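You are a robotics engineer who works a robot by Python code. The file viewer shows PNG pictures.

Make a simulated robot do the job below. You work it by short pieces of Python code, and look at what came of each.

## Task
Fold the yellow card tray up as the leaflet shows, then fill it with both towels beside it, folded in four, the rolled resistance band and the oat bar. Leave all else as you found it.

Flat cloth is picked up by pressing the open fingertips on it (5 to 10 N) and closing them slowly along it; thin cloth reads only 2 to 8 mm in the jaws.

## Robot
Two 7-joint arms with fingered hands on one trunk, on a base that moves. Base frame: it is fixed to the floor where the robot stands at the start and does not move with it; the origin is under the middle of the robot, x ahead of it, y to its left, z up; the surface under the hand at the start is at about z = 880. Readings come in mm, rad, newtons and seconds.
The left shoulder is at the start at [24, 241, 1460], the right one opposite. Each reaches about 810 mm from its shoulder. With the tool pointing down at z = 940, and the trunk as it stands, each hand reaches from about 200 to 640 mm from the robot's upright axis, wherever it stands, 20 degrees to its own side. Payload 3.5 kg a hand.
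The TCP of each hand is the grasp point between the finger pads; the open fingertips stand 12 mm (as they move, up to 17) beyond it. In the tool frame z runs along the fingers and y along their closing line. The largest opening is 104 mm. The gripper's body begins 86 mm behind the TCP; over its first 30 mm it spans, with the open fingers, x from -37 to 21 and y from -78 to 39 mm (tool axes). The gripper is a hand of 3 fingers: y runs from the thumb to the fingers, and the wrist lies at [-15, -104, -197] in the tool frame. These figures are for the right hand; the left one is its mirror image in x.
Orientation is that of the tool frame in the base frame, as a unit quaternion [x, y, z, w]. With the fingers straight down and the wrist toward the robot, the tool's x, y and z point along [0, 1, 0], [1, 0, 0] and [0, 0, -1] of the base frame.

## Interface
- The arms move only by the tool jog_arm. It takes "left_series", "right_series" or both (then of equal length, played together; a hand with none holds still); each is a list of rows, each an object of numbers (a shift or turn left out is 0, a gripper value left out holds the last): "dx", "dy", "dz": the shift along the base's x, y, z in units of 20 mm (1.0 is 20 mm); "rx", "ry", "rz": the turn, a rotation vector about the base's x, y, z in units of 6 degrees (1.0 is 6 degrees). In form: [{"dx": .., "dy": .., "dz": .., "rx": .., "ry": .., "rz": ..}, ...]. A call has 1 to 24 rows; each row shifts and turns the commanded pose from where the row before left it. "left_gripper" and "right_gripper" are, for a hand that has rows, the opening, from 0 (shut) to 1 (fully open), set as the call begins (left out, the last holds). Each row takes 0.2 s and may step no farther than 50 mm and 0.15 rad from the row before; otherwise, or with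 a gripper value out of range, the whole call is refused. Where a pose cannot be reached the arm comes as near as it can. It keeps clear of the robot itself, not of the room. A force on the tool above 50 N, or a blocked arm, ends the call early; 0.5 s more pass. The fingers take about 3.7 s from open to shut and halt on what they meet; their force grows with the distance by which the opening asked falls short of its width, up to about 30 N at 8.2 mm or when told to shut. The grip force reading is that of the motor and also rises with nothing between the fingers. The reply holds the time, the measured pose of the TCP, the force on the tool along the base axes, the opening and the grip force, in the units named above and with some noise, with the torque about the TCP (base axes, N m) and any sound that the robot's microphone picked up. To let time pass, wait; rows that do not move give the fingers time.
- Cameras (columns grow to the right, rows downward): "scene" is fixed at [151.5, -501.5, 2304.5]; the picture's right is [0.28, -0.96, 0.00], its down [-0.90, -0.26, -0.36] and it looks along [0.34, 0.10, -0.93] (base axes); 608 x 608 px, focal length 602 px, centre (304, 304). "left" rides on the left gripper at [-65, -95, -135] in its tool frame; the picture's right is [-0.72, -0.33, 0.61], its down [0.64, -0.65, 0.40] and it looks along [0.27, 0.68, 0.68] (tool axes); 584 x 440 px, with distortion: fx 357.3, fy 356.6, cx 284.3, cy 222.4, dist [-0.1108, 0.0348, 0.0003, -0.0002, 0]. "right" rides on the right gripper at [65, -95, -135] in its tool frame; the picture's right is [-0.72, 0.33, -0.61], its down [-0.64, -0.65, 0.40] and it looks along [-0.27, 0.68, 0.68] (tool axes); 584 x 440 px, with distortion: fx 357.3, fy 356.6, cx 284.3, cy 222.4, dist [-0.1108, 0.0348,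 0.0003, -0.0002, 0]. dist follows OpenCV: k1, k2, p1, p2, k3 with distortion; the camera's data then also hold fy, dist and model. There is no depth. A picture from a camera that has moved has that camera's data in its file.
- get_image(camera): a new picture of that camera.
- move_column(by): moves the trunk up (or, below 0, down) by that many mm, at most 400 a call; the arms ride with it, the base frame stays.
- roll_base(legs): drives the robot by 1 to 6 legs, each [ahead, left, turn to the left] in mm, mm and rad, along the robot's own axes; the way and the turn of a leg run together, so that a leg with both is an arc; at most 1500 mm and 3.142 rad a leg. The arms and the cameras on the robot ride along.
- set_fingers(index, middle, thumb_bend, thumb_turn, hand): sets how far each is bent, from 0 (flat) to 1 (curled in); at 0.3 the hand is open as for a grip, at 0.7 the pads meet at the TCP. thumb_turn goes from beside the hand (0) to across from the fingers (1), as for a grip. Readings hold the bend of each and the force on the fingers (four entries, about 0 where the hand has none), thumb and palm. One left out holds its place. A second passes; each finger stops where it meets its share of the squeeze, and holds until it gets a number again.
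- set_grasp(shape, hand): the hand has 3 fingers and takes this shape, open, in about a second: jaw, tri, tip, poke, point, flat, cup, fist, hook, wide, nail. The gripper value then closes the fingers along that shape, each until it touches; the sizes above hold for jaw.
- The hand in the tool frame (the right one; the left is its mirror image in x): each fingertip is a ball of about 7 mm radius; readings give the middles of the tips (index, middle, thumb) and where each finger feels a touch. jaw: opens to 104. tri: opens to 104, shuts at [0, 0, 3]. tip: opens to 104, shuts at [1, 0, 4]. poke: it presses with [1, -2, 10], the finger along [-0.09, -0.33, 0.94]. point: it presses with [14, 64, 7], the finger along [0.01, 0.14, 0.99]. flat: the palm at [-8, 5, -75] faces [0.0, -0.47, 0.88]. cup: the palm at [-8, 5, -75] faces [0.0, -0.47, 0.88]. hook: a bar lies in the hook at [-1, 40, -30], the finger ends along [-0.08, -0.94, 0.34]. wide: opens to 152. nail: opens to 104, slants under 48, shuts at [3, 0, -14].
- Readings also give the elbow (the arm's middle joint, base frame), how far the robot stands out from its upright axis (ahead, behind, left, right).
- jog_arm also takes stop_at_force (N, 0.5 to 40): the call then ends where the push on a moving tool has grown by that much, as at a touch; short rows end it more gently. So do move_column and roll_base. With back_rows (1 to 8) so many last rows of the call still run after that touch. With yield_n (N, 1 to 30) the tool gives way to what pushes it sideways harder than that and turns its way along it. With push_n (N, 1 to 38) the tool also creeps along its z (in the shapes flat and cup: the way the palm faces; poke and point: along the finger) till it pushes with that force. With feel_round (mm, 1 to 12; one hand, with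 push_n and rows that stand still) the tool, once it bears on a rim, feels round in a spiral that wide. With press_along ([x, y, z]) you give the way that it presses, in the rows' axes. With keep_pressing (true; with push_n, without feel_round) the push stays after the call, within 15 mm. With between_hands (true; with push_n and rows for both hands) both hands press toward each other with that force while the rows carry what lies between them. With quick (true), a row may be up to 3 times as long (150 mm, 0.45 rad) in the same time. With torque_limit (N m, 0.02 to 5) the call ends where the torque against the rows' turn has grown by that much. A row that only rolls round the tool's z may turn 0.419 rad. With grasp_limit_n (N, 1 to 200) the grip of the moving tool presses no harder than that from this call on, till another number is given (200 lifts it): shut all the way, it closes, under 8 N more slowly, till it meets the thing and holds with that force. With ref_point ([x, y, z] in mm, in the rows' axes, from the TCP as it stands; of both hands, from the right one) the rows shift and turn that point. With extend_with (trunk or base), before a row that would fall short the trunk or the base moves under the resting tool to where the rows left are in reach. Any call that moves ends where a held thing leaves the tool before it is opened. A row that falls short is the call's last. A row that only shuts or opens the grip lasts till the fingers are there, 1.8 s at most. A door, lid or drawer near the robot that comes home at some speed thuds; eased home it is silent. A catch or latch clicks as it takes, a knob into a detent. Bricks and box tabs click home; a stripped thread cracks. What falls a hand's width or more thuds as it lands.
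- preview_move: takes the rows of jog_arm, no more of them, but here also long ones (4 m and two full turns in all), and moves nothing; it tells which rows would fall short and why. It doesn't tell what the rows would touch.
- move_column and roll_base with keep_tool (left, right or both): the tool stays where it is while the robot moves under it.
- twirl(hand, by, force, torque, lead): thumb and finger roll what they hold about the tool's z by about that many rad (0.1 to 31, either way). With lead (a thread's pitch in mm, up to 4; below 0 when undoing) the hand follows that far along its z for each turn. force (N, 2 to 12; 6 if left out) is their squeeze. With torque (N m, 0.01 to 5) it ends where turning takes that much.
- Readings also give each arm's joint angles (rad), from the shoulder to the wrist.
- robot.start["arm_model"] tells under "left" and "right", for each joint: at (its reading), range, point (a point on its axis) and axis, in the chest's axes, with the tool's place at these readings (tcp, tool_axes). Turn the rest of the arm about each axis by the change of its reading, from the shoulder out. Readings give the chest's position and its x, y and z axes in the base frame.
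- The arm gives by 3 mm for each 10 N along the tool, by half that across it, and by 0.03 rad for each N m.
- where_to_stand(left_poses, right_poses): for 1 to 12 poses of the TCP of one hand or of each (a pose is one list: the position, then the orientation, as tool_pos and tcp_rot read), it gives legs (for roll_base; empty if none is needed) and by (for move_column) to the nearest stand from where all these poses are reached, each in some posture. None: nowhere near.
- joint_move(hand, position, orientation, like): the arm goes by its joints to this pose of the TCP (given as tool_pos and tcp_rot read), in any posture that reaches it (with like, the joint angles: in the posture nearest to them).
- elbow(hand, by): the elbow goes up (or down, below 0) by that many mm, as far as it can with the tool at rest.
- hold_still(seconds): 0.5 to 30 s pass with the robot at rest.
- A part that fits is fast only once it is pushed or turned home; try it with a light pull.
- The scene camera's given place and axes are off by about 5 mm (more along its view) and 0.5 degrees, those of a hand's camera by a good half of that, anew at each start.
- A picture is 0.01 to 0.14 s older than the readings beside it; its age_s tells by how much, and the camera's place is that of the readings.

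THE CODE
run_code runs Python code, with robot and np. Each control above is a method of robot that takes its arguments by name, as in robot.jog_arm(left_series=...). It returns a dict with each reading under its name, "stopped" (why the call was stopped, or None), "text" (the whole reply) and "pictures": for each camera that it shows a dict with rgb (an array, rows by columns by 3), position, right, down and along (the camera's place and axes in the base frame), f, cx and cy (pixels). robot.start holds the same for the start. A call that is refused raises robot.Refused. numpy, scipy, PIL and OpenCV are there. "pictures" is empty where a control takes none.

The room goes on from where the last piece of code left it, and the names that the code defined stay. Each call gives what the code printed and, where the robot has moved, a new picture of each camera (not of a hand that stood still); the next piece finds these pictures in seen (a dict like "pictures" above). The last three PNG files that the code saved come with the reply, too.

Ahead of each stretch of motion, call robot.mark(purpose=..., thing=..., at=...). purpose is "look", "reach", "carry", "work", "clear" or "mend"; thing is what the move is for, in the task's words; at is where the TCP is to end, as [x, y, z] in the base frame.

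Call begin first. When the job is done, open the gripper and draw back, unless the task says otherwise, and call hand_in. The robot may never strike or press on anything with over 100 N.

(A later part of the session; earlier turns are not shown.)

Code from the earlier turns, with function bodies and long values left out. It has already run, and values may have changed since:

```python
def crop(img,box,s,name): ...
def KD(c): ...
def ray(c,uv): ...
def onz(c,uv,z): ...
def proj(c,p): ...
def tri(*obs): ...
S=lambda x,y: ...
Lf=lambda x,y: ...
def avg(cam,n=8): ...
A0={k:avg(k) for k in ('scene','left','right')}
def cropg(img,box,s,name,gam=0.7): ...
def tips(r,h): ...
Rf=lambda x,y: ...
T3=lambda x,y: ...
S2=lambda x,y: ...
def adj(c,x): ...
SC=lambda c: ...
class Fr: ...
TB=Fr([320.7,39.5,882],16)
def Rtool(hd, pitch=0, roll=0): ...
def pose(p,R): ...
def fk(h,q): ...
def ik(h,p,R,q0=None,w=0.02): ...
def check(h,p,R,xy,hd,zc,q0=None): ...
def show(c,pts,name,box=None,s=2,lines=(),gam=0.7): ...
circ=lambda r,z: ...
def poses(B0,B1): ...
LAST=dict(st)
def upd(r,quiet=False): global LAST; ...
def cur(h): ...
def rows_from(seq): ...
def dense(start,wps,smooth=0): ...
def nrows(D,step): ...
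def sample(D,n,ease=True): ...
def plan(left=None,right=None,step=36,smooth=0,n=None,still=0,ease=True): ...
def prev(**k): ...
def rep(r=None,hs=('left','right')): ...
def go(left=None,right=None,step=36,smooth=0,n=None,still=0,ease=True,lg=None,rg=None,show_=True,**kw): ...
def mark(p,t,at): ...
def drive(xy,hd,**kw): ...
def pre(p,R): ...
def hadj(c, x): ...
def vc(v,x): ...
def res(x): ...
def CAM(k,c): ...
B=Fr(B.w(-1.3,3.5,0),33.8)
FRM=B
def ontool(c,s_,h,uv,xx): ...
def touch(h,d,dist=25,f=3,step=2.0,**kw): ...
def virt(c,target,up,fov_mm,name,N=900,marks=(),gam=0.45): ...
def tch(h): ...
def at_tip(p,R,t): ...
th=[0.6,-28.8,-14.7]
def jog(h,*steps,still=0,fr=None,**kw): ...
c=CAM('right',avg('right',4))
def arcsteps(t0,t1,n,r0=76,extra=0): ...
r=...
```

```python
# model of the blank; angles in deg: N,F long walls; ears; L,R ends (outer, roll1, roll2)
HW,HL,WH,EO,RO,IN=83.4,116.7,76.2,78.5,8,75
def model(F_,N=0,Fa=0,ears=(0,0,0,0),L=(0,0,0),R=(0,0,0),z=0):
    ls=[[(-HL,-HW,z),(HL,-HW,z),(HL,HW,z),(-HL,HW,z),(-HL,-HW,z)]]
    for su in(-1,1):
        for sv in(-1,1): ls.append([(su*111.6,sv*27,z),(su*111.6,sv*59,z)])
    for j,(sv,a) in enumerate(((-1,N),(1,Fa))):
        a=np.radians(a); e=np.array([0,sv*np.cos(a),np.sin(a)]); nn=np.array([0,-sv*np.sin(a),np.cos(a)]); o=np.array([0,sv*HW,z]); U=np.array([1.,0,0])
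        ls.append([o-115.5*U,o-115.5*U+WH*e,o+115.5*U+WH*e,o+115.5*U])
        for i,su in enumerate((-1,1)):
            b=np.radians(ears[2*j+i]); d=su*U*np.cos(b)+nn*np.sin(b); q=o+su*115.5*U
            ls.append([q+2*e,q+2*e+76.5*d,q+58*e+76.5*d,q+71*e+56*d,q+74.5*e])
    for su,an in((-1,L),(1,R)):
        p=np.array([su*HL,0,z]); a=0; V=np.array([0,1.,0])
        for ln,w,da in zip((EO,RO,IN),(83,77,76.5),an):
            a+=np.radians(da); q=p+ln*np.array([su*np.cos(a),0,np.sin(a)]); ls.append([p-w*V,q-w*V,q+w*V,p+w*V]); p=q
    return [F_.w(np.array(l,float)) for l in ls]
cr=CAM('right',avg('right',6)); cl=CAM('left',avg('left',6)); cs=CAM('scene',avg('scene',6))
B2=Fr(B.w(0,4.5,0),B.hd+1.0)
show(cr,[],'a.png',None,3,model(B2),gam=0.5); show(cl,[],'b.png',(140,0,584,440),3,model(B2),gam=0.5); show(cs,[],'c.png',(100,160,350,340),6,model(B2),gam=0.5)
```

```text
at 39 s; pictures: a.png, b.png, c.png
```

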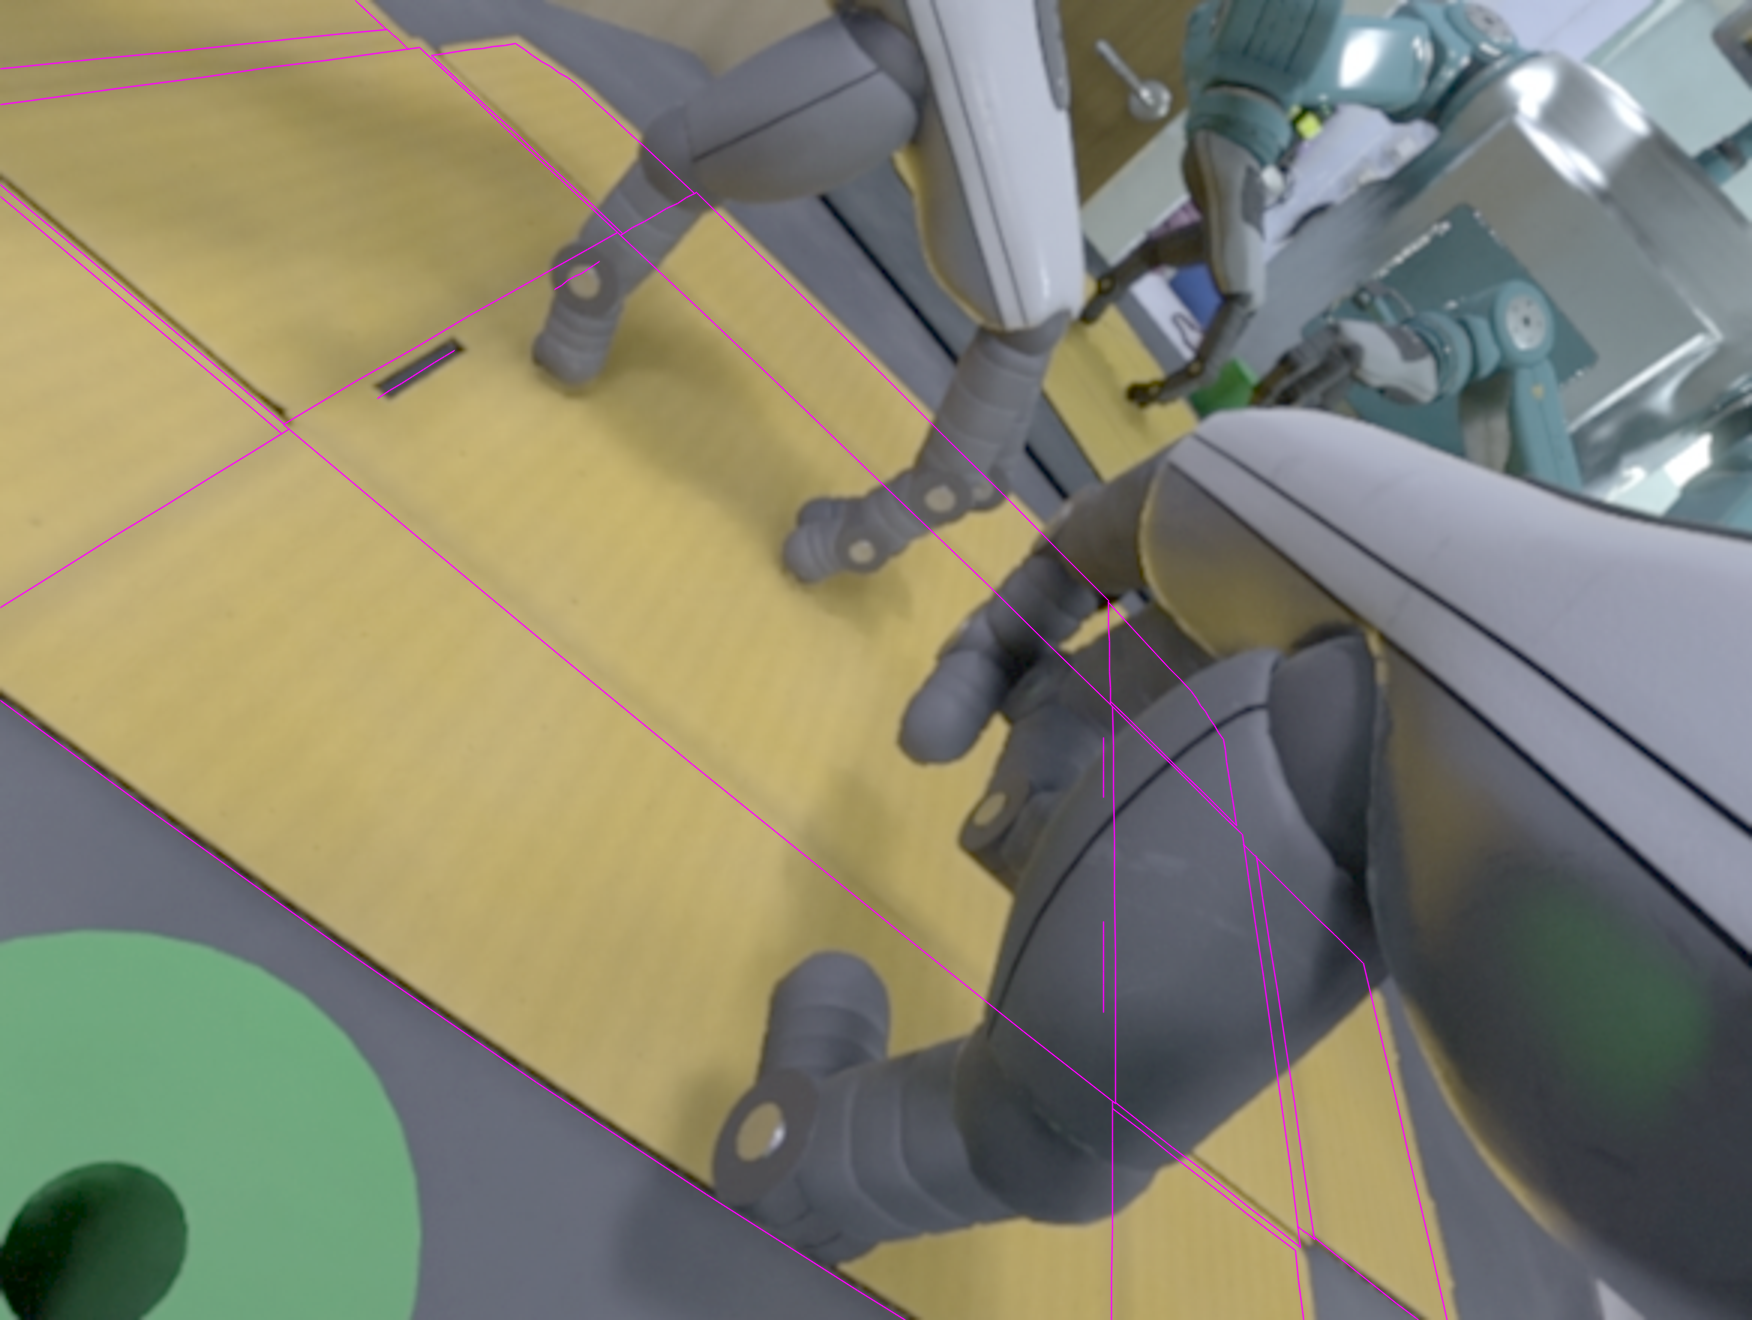

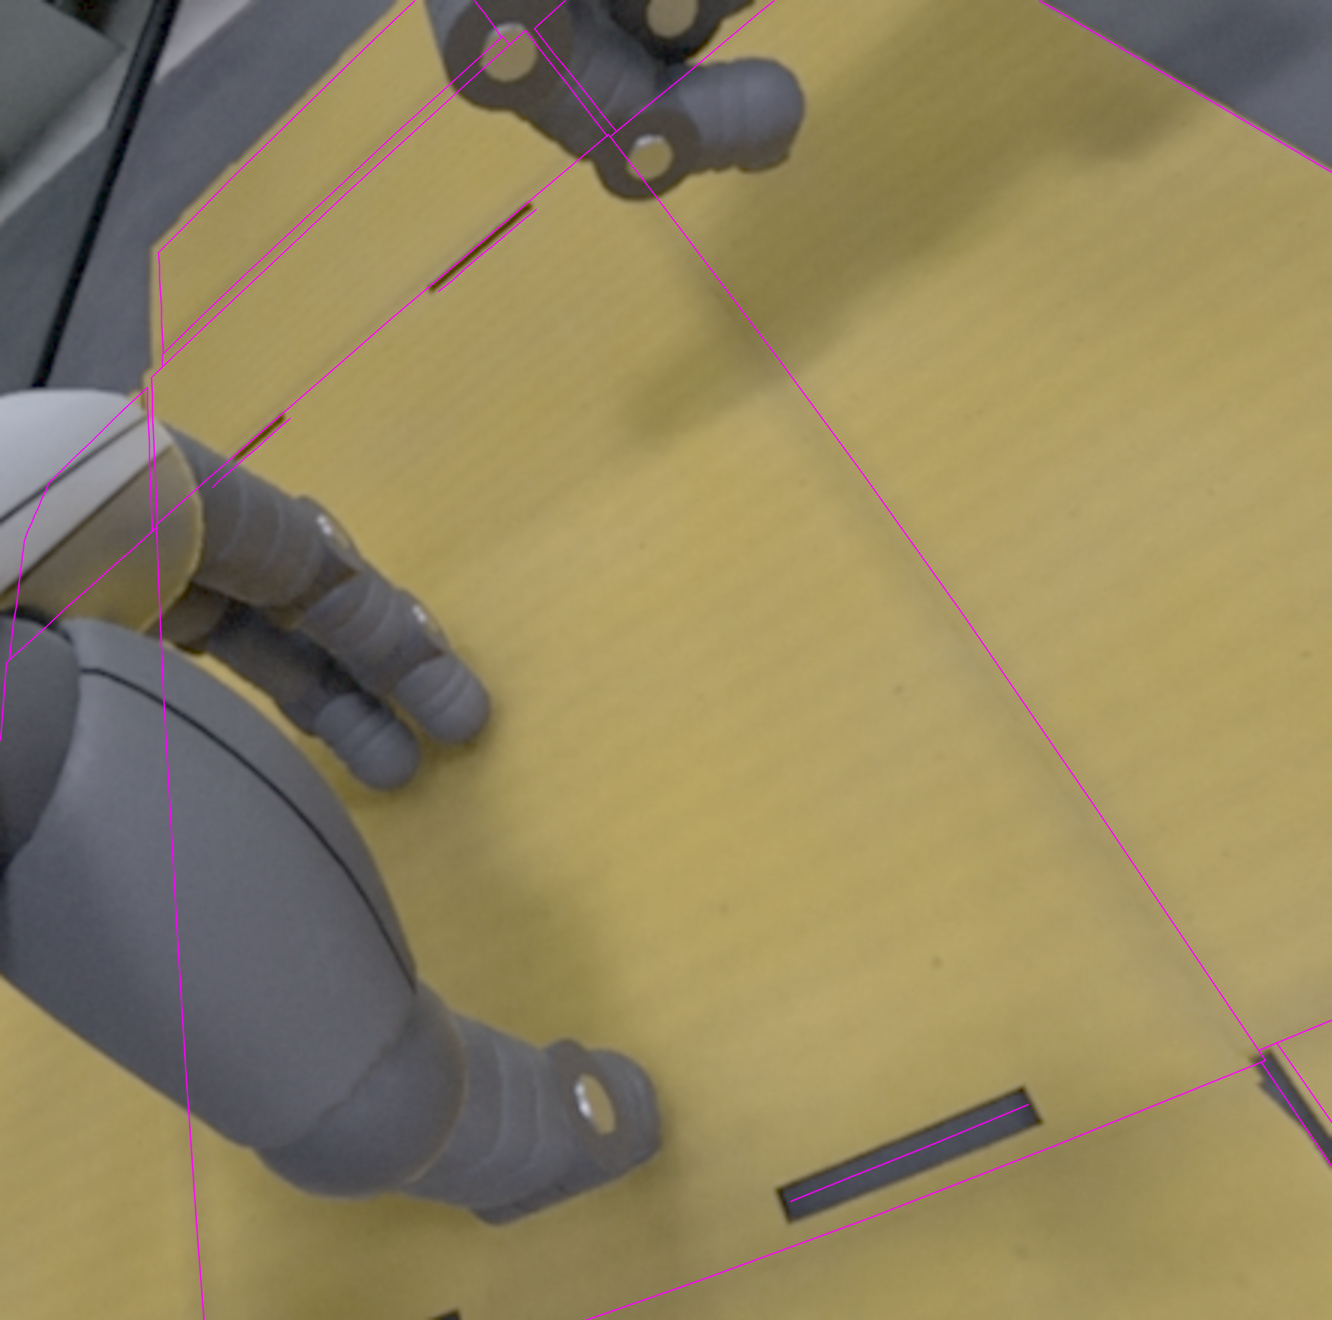

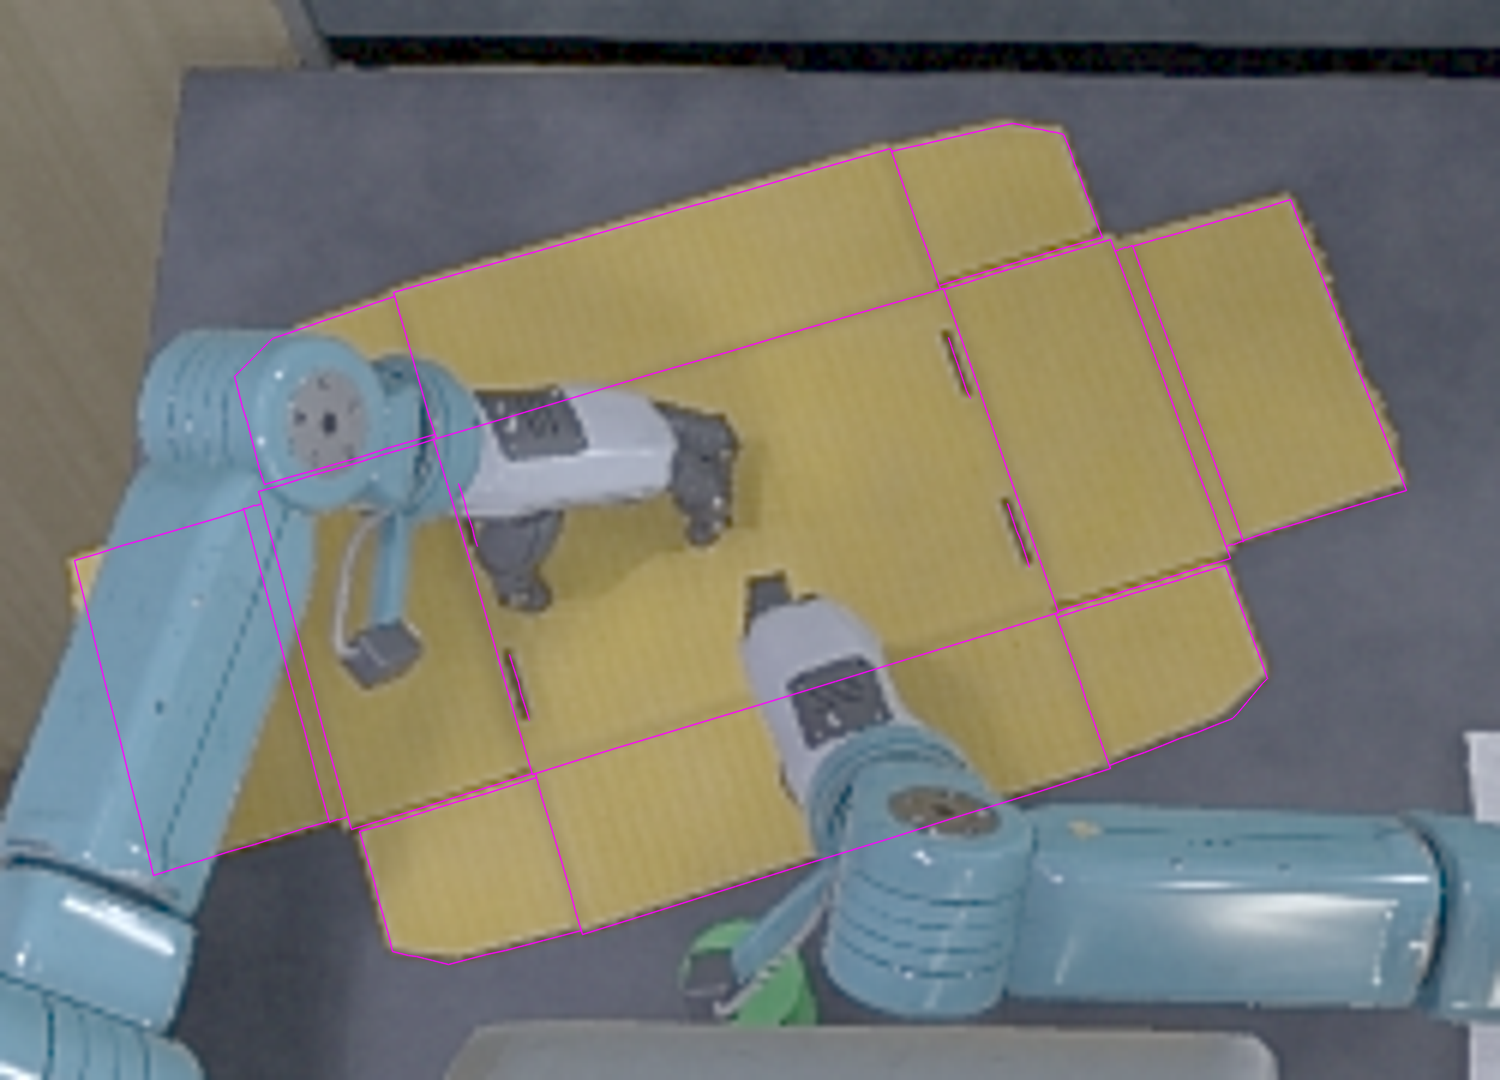

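```python
c0=CAM('left',A0['left'])
for uv in [(1585,1302),(1380,1120),(1180,945),(1080,858),(900,700),(960,745)]: print(TB.l(onz(c0,T3(*uv),880)))
B=Fr(B.w(0.5,5.3,0),B.hd+1.0); FRM=B
print('corner',TB.l(B.w(-279,76,0)),TB.l(B.w(-279,-76,0)))
mark('work','yellow card tray',B.w(-80,-5,12))
p,R=cur('left')
r=upd(robot.jog_arm(left_series=[{'dx':0.}]*3+rows_from(sample(dense((p,R),[(p-B.u*28,R)]),6)),push_n=8)); rep(r,['left']); tch('left')
cs=CAM('scene',avg('scene',4)); cl=CAM('left',avg('left',4))
B2=Fr(B.w(-28,0,0),B.hd)
show(cl,[],'b.png',(140,0,584,440),2,model(B2),gam=0.5); show(cs,[],'c.png',(80,160,350,340),5,model(B2),gam=0.5)
```

```text
[-1.3  3.6 -2. ]
[-0.9 87.6 -2. ]
[ -1.3 196.1  -2. ]
[ -1.7 264.8  -2. ]
[ -1.9 429.1  -2. ]
[  1.4 370.4  -2. ]
corner [-20.3 352.5   0. ] [ 28.7 208.6   0. ]
  > left joints allow a turn about the tool's z of: [0.349, -2.793]
left t 41.6 pos [-80.5  -6.6  11.6] F [ 3.  -0.2  8.1] gap 56.8 grip 0.5 ff [1.8, 0.5, 0.0, 0.0, 8.3, 0.0] elb [ 42.8  27.6 195. ]
['left_touch: [[-9.7, 37.8, 12.4], [7.3, 34.9, 11.8], [-4.3, -39.0, 11.1]]'] [[-5.9, 35.6, 3.8], [11.5, 36.2, 3.6], [-1.3, -34.9, 2.6]] 
[[ -44.4   -6.8    8. ]
 [ -46.6   10.5    8.2]
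 [-114.7  -13.4    8.8]]
at 42 s; pictures: scene, left, b.png, c.png
```

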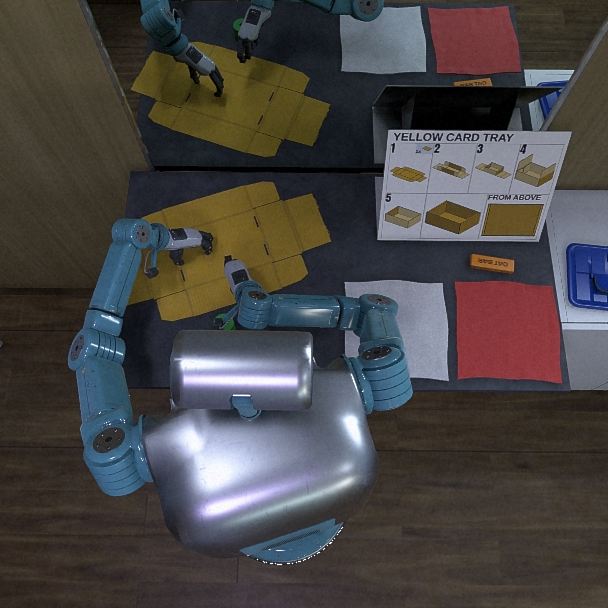

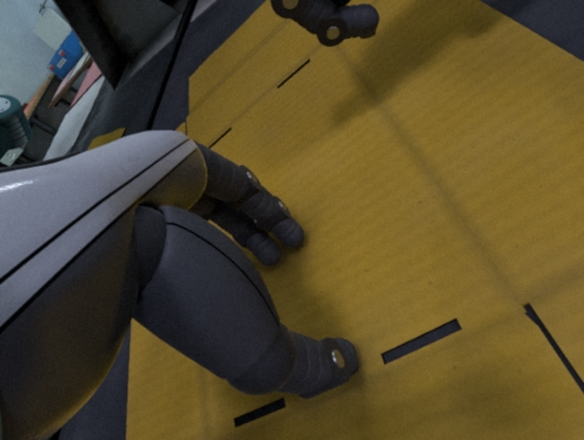

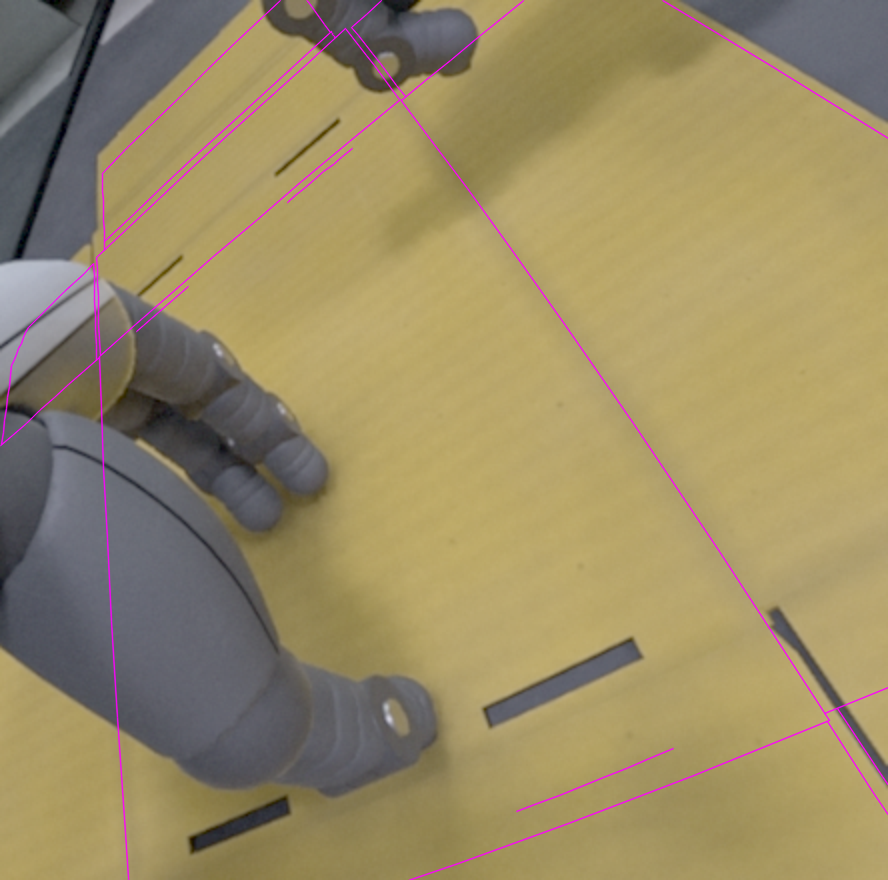

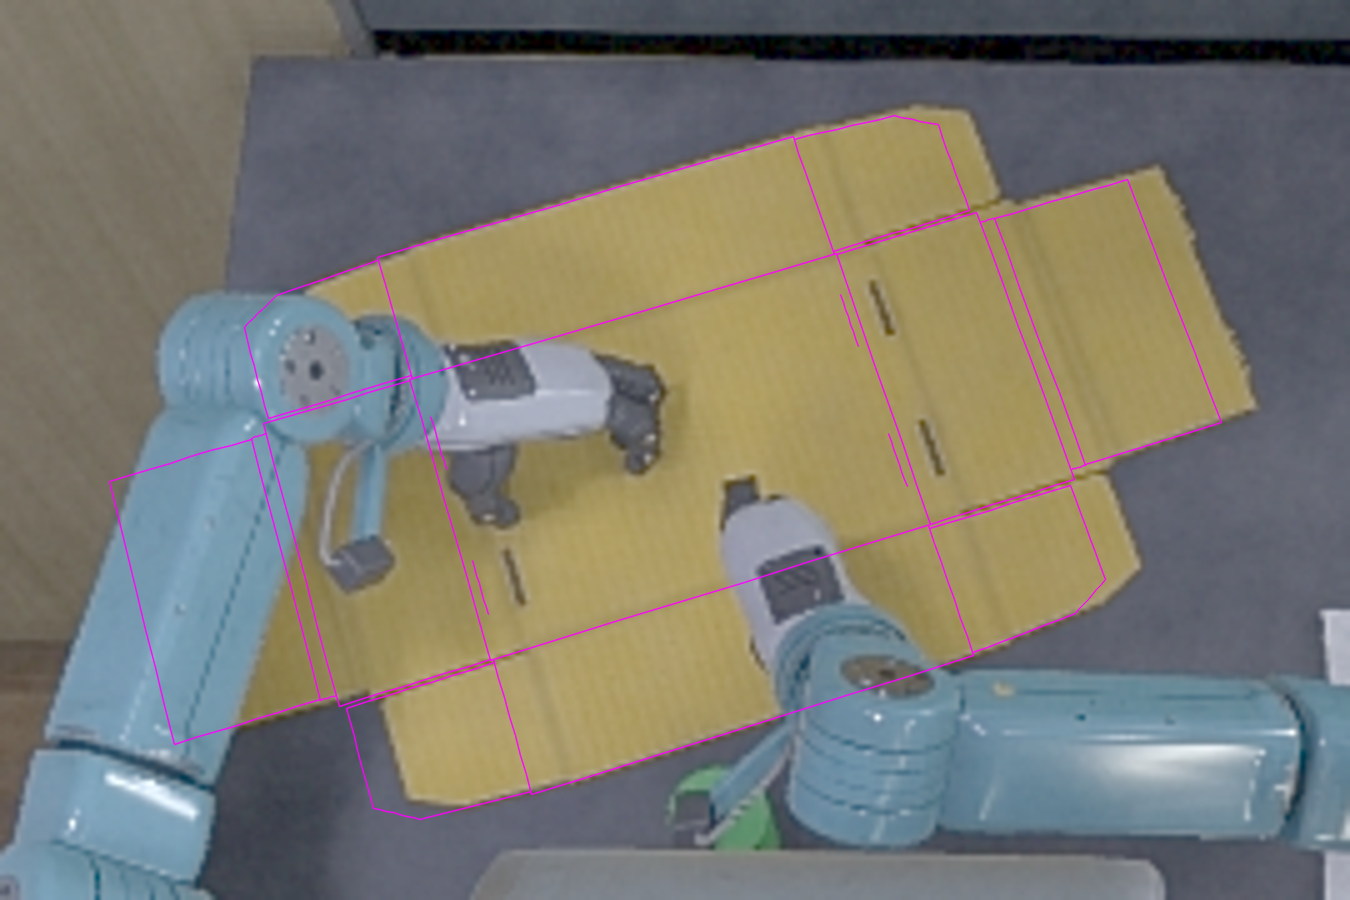

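```python
B=Fr(B.w(-9,0,0),B.hd); FRM=B
LT=[0,-37.5,2.8]; RL=Rtool(B.hd-48,45)
RN=Rtool(B.hd+5,12)
p,R=cur('left')
lw=[(p+[0,0,45],R),at_tip(TB.w(20,318,55),Rtool(B.hd-60,30),LT),at_tip(TB.w(-42,305,12),RL,LT)]
rw=[at_tip(B.w(25,-174,35),RN,th),at_tip(B.w(35,-176,10),RN,th)]
prev(left=lw+[at_tip(TB.w(-12.5,332,-18),RL,LT),at_tip(TB.w(-10,332,60),RL,LT)],step=50)
prev(left=lw,right=rw,smooth=20)
```

```text
preview 12 every row is in reach
left fingertips at the last pose, as now bent (base frame): [[685.0, 125.0, 988.0], [688.0, 142.0, 989.0], [637.0, 142.0, 939.0]]
preview 12 every row is in reach
left fingertips at the last pose, as now bent (base frame): [[651.0, 149.0, 940.0], [654.0, 165.0, 941.0], [602.0, 165.0, 891.0]]
right fingertips at the last pose, as now bent (base frame): [[663.0, -202.0, 903.0], [640.0, -234.0, 929.0], [620.0, -238.0, 893.0]]
at 42 s; pictures: scene
```

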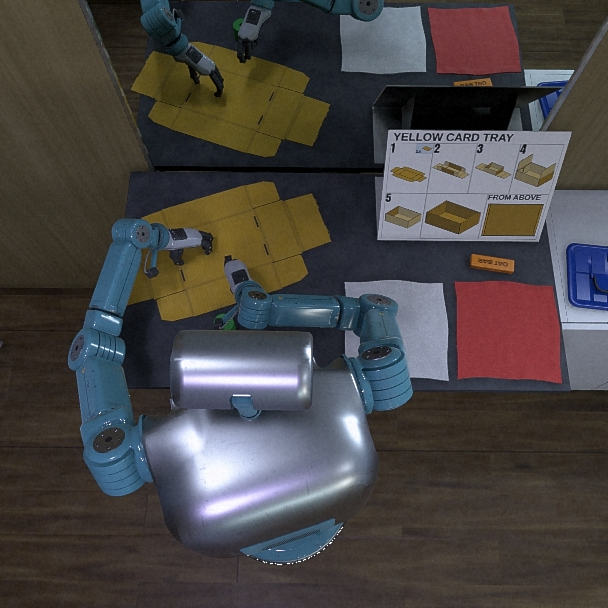

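```python
mark('reach','overhanging end of the yellow card tray',lw[-1][0])
r=go(left=lw,right=rw,smooth=20,lg=0.58); tch('left'); print(TB.l(tips(LAST,'left')))
r=upd(robot.set_fingers(index=0.1,hand='right')); tch('right')
cs=CAM('scene',avg('scene',4)); cl=CAM('left',avg('left',4))
tl=[TB.w(-1.3,0,-2),TB.w(-1.3,600,-2)]
show(cl,tips(LAST,'left'),'b.png',None,3,model(B)+[tl],gam=0.5)
```

```text
> left joints allow a turn about the tool's z of: [0.698, -0.524]
  > right joints allow a turn about the tool's z of: [1.047, -4.538]
left t 45.1 pos [-290.8   54.2   35. ] F [-0.4  0.5 -0.1] gap 59.1 grip 0.0 ff [0.0, 0.0, 0.0, 0.0, 0.0, 0.0] elb [-14.  -97.6 127. ]
right t 45.1 pos [  32.5 -145.7    2.4] F [0.9 0.1 0.5] gap 42.0 grip 0.0 ff [0.0, 0.1, 0.0, 0.0, 0.0, 0.0] elb [683.5 121.6 120. ]
[] [[-6.0, 36.9, 4.2], [10.5, 37.7, 3.0], [0.5, -38.0, 2.7]] 
[[-265.1   69.3   58. ]
 [-276.4   81.3   59.5]
 [-309.8   37.9    6.3]]
[[-13.5 347.7  58. ]
 [-28.  355.5  59.5]
 [-45.6 303.6   6.3]]
[] [[8.3, 54.6, -6.1], [-8.0, -3.4, -46.8], [0.7, -28.8, -15.1]] 
[[  19.8  -94.4   19.2]
 [  41.6 -157.8   47.3]
 [  34.4 -176.9   11.2]]
at 46 s; pictures: scene, right, left, b.png
```

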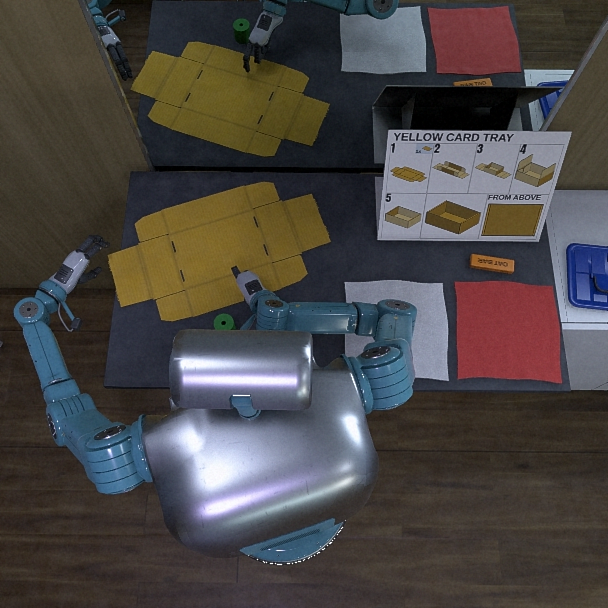

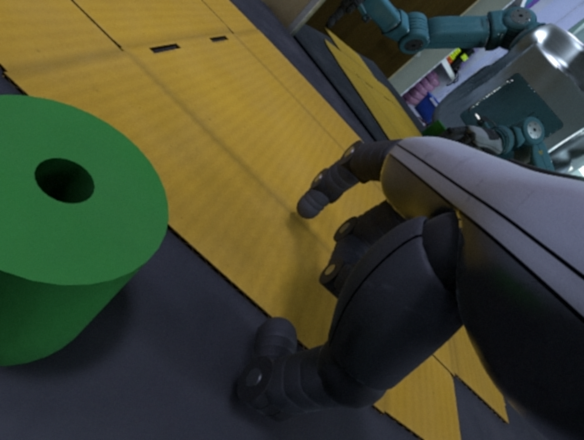

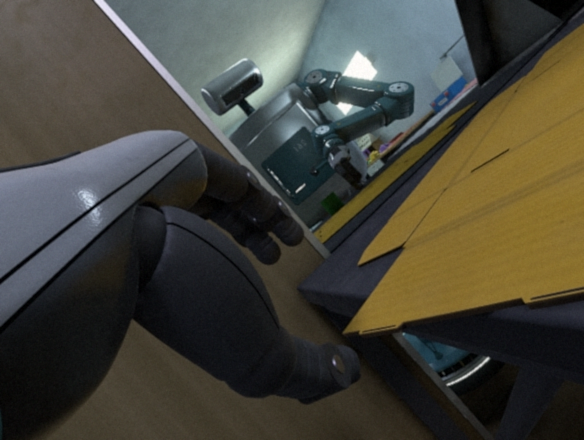

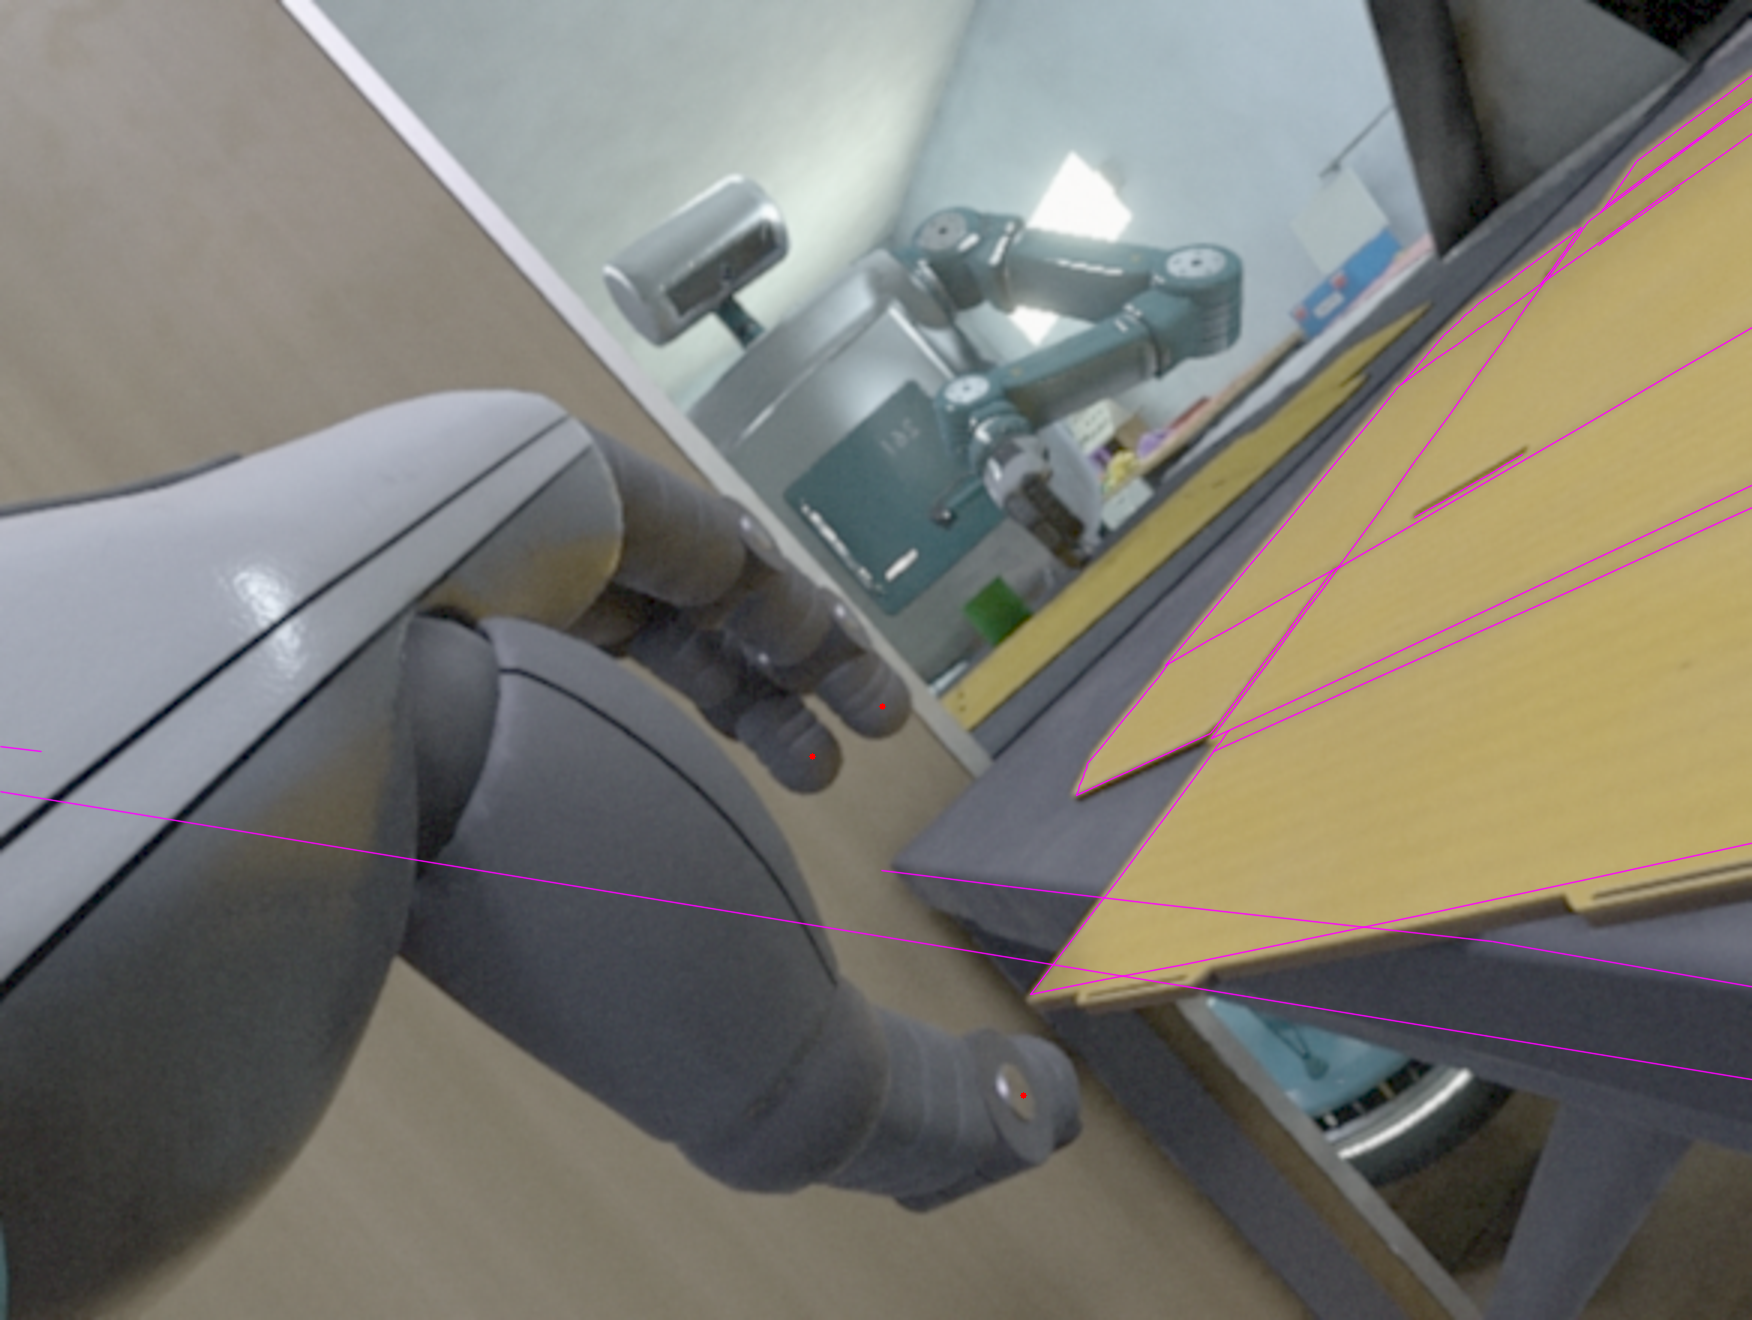

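```python
LT=[0.5,-38,2.7]
mark('work','overhanging end of the yellow card tray',at_tip(TB.w(-9,332,62),RL,LT)[0])
r=go(left=[at_tip(TB.w(-40,308,-19),RL,LT),at_tip(TB.w(-13,331,-19),RL,LT),at_tip(TB.w(-13,331,5),RL,LT),at_tip(TB.w(-10,332,64),RL,LT)],step=14,smooth=4); tch('left'); print(TB.l(tips(LAST,'left')))
tch('right'); print(LAST['right_bend'])
cr=CAM('right',avg('right',4))
show(cr,tips(LAST,'right'),'b.png',None,3,[[B.w(-115,-159.6,z),B.w(115,-159.6,z)] for z in(0,10,20,30)],gam=0.5)
```

```text
> left joints allow a turn about the tool's z of: [1.047, -0.349]
left t 49.3 pos [-248.3   70.4   92.4] F [-0.5  0.3 -0.9] gap 59.1 grip 0.1 ff [0.0, 0.1, 0.0, 0.0, 0.4, 0.0] elb [-19.2 -86.8 136. ]
['left_touch: [-, -, [-2.5, -34.3, -7.2]]'] [[-6.0, 36.9, 4.2], [10.5, 37.7, 3.0], [0.5, -38.0, 2.7]] 
[[-222.7   85.4  115.4]
 [-233.9   97.5  116.9]
 [-267.2   54.    63.7]]
[[ 21.5 376.7 115.4]
 [  7.  384.4 116.9]
 [-10.5 332.5  63.7]]
[] [[9.2, 84.8, -13.3], [-8.0, -3.4, -46.8], [0.7, -28.8, -15.1]] 
[[  16.7  -66.4   32.4]
 [  41.7 -157.8   47.3]
 [  34.6 -176.9   11.2]]
[0.11, 0.93, 0.42, 1.0]
at 49 s; pictures: scene, right, left, b.png
```

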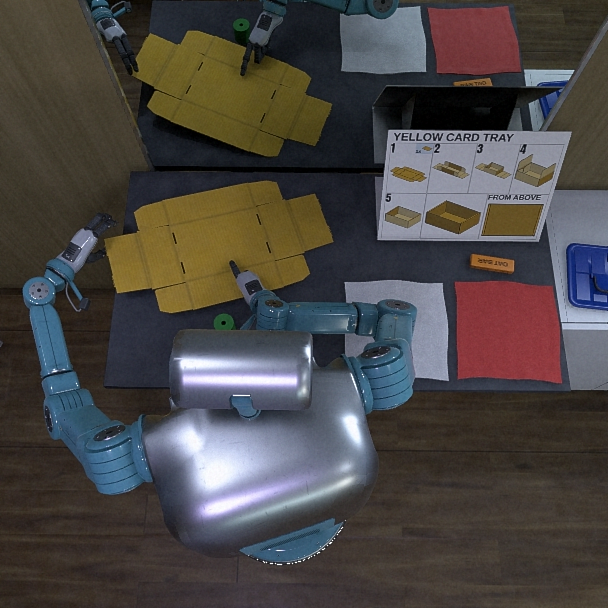

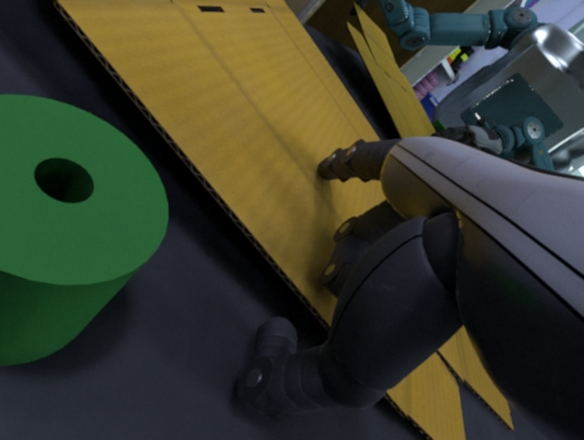

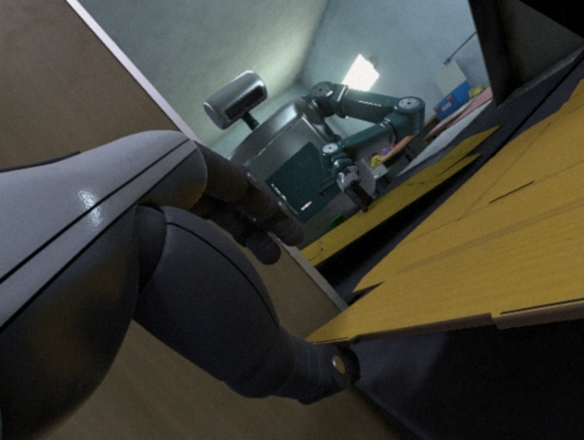

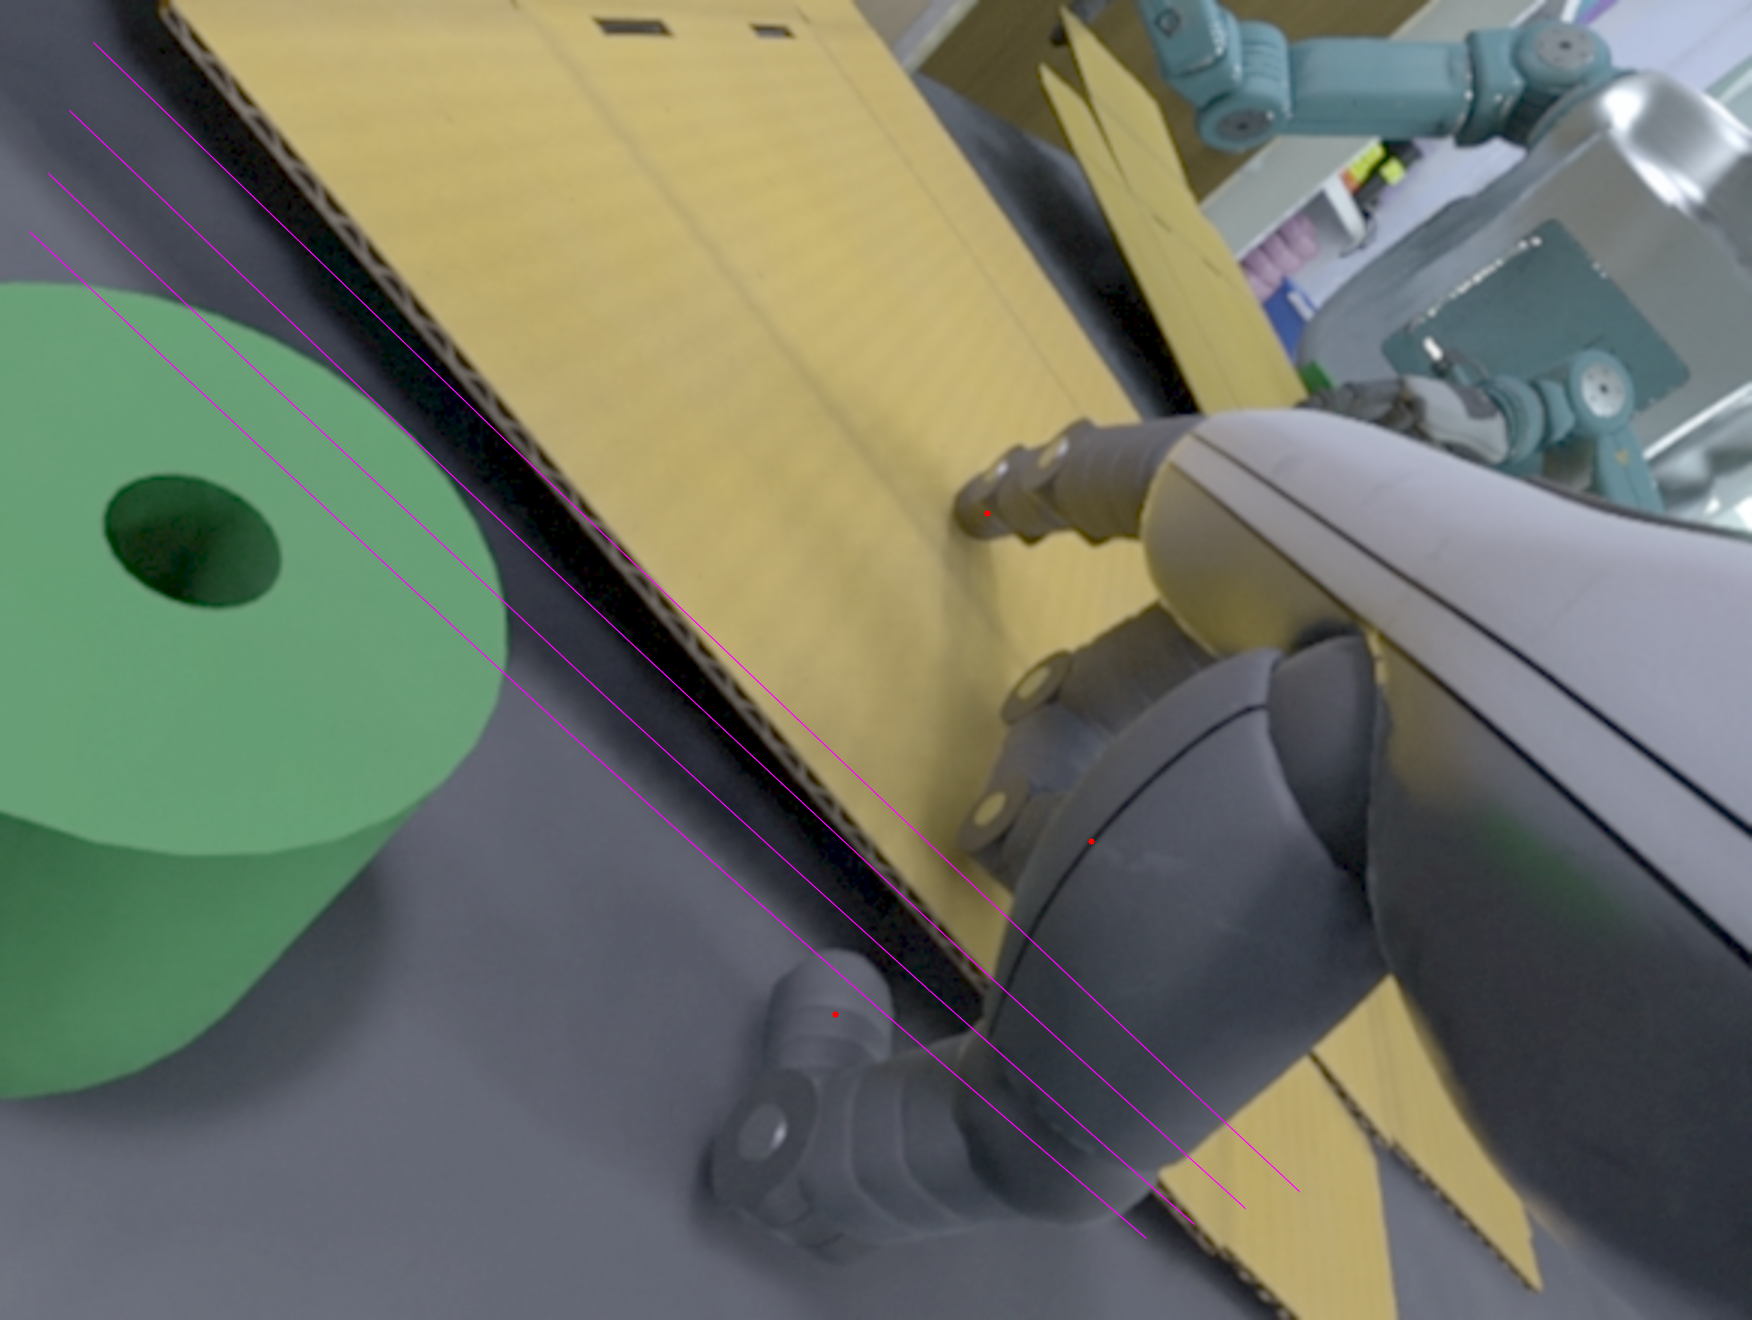

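```python
th=[0.7,-28.8,-15.1]
RN=Rtool(B.hd+2,15)
mark('work','near long wall of the tray',at_tip(B.w(40,-145,15),RN,th)[0])
r=go(right=[at_tip(B.w(40,-165,9.3),RN,th),at_tip(B.w(40,-145,9.3),RN,th),at_tip(B.w(40,-145,15),RN,th)],step=8,smooth=2); tch('right')
cr=CAM('right',avg('right',2))
show(cr,tips(LAST,'right'),'b.png',None,2,[[B.w(-115,-159.6,z),B.w(115,-159.6,z)] for z in(0,10,20,30)],gam=0.5)
```

```text
> right joints allow a turn about the tool's z of: [1.047, -4.538]
right t 51.3 pos [  39.7 -113.     7.8] F [ 1.  -0.3  0.1] gap 99.1 grip 0.2 ff [0.0, 0.1, 0.1, 0.0, 0.4, 0.0] elb [677.6 126.4 123. ]
[] [[9.2, 84.8, -13.3], [-8.0, -3.4, -46.8], [0.7, -28.8, -15.1]] 
[[  27.2  -35.    42.7]
 [  48.2 -128.1   52.1]
 [  40.3 -144.7   14.9]]
at 51 s; pictures: scene, right, left, b.png
```

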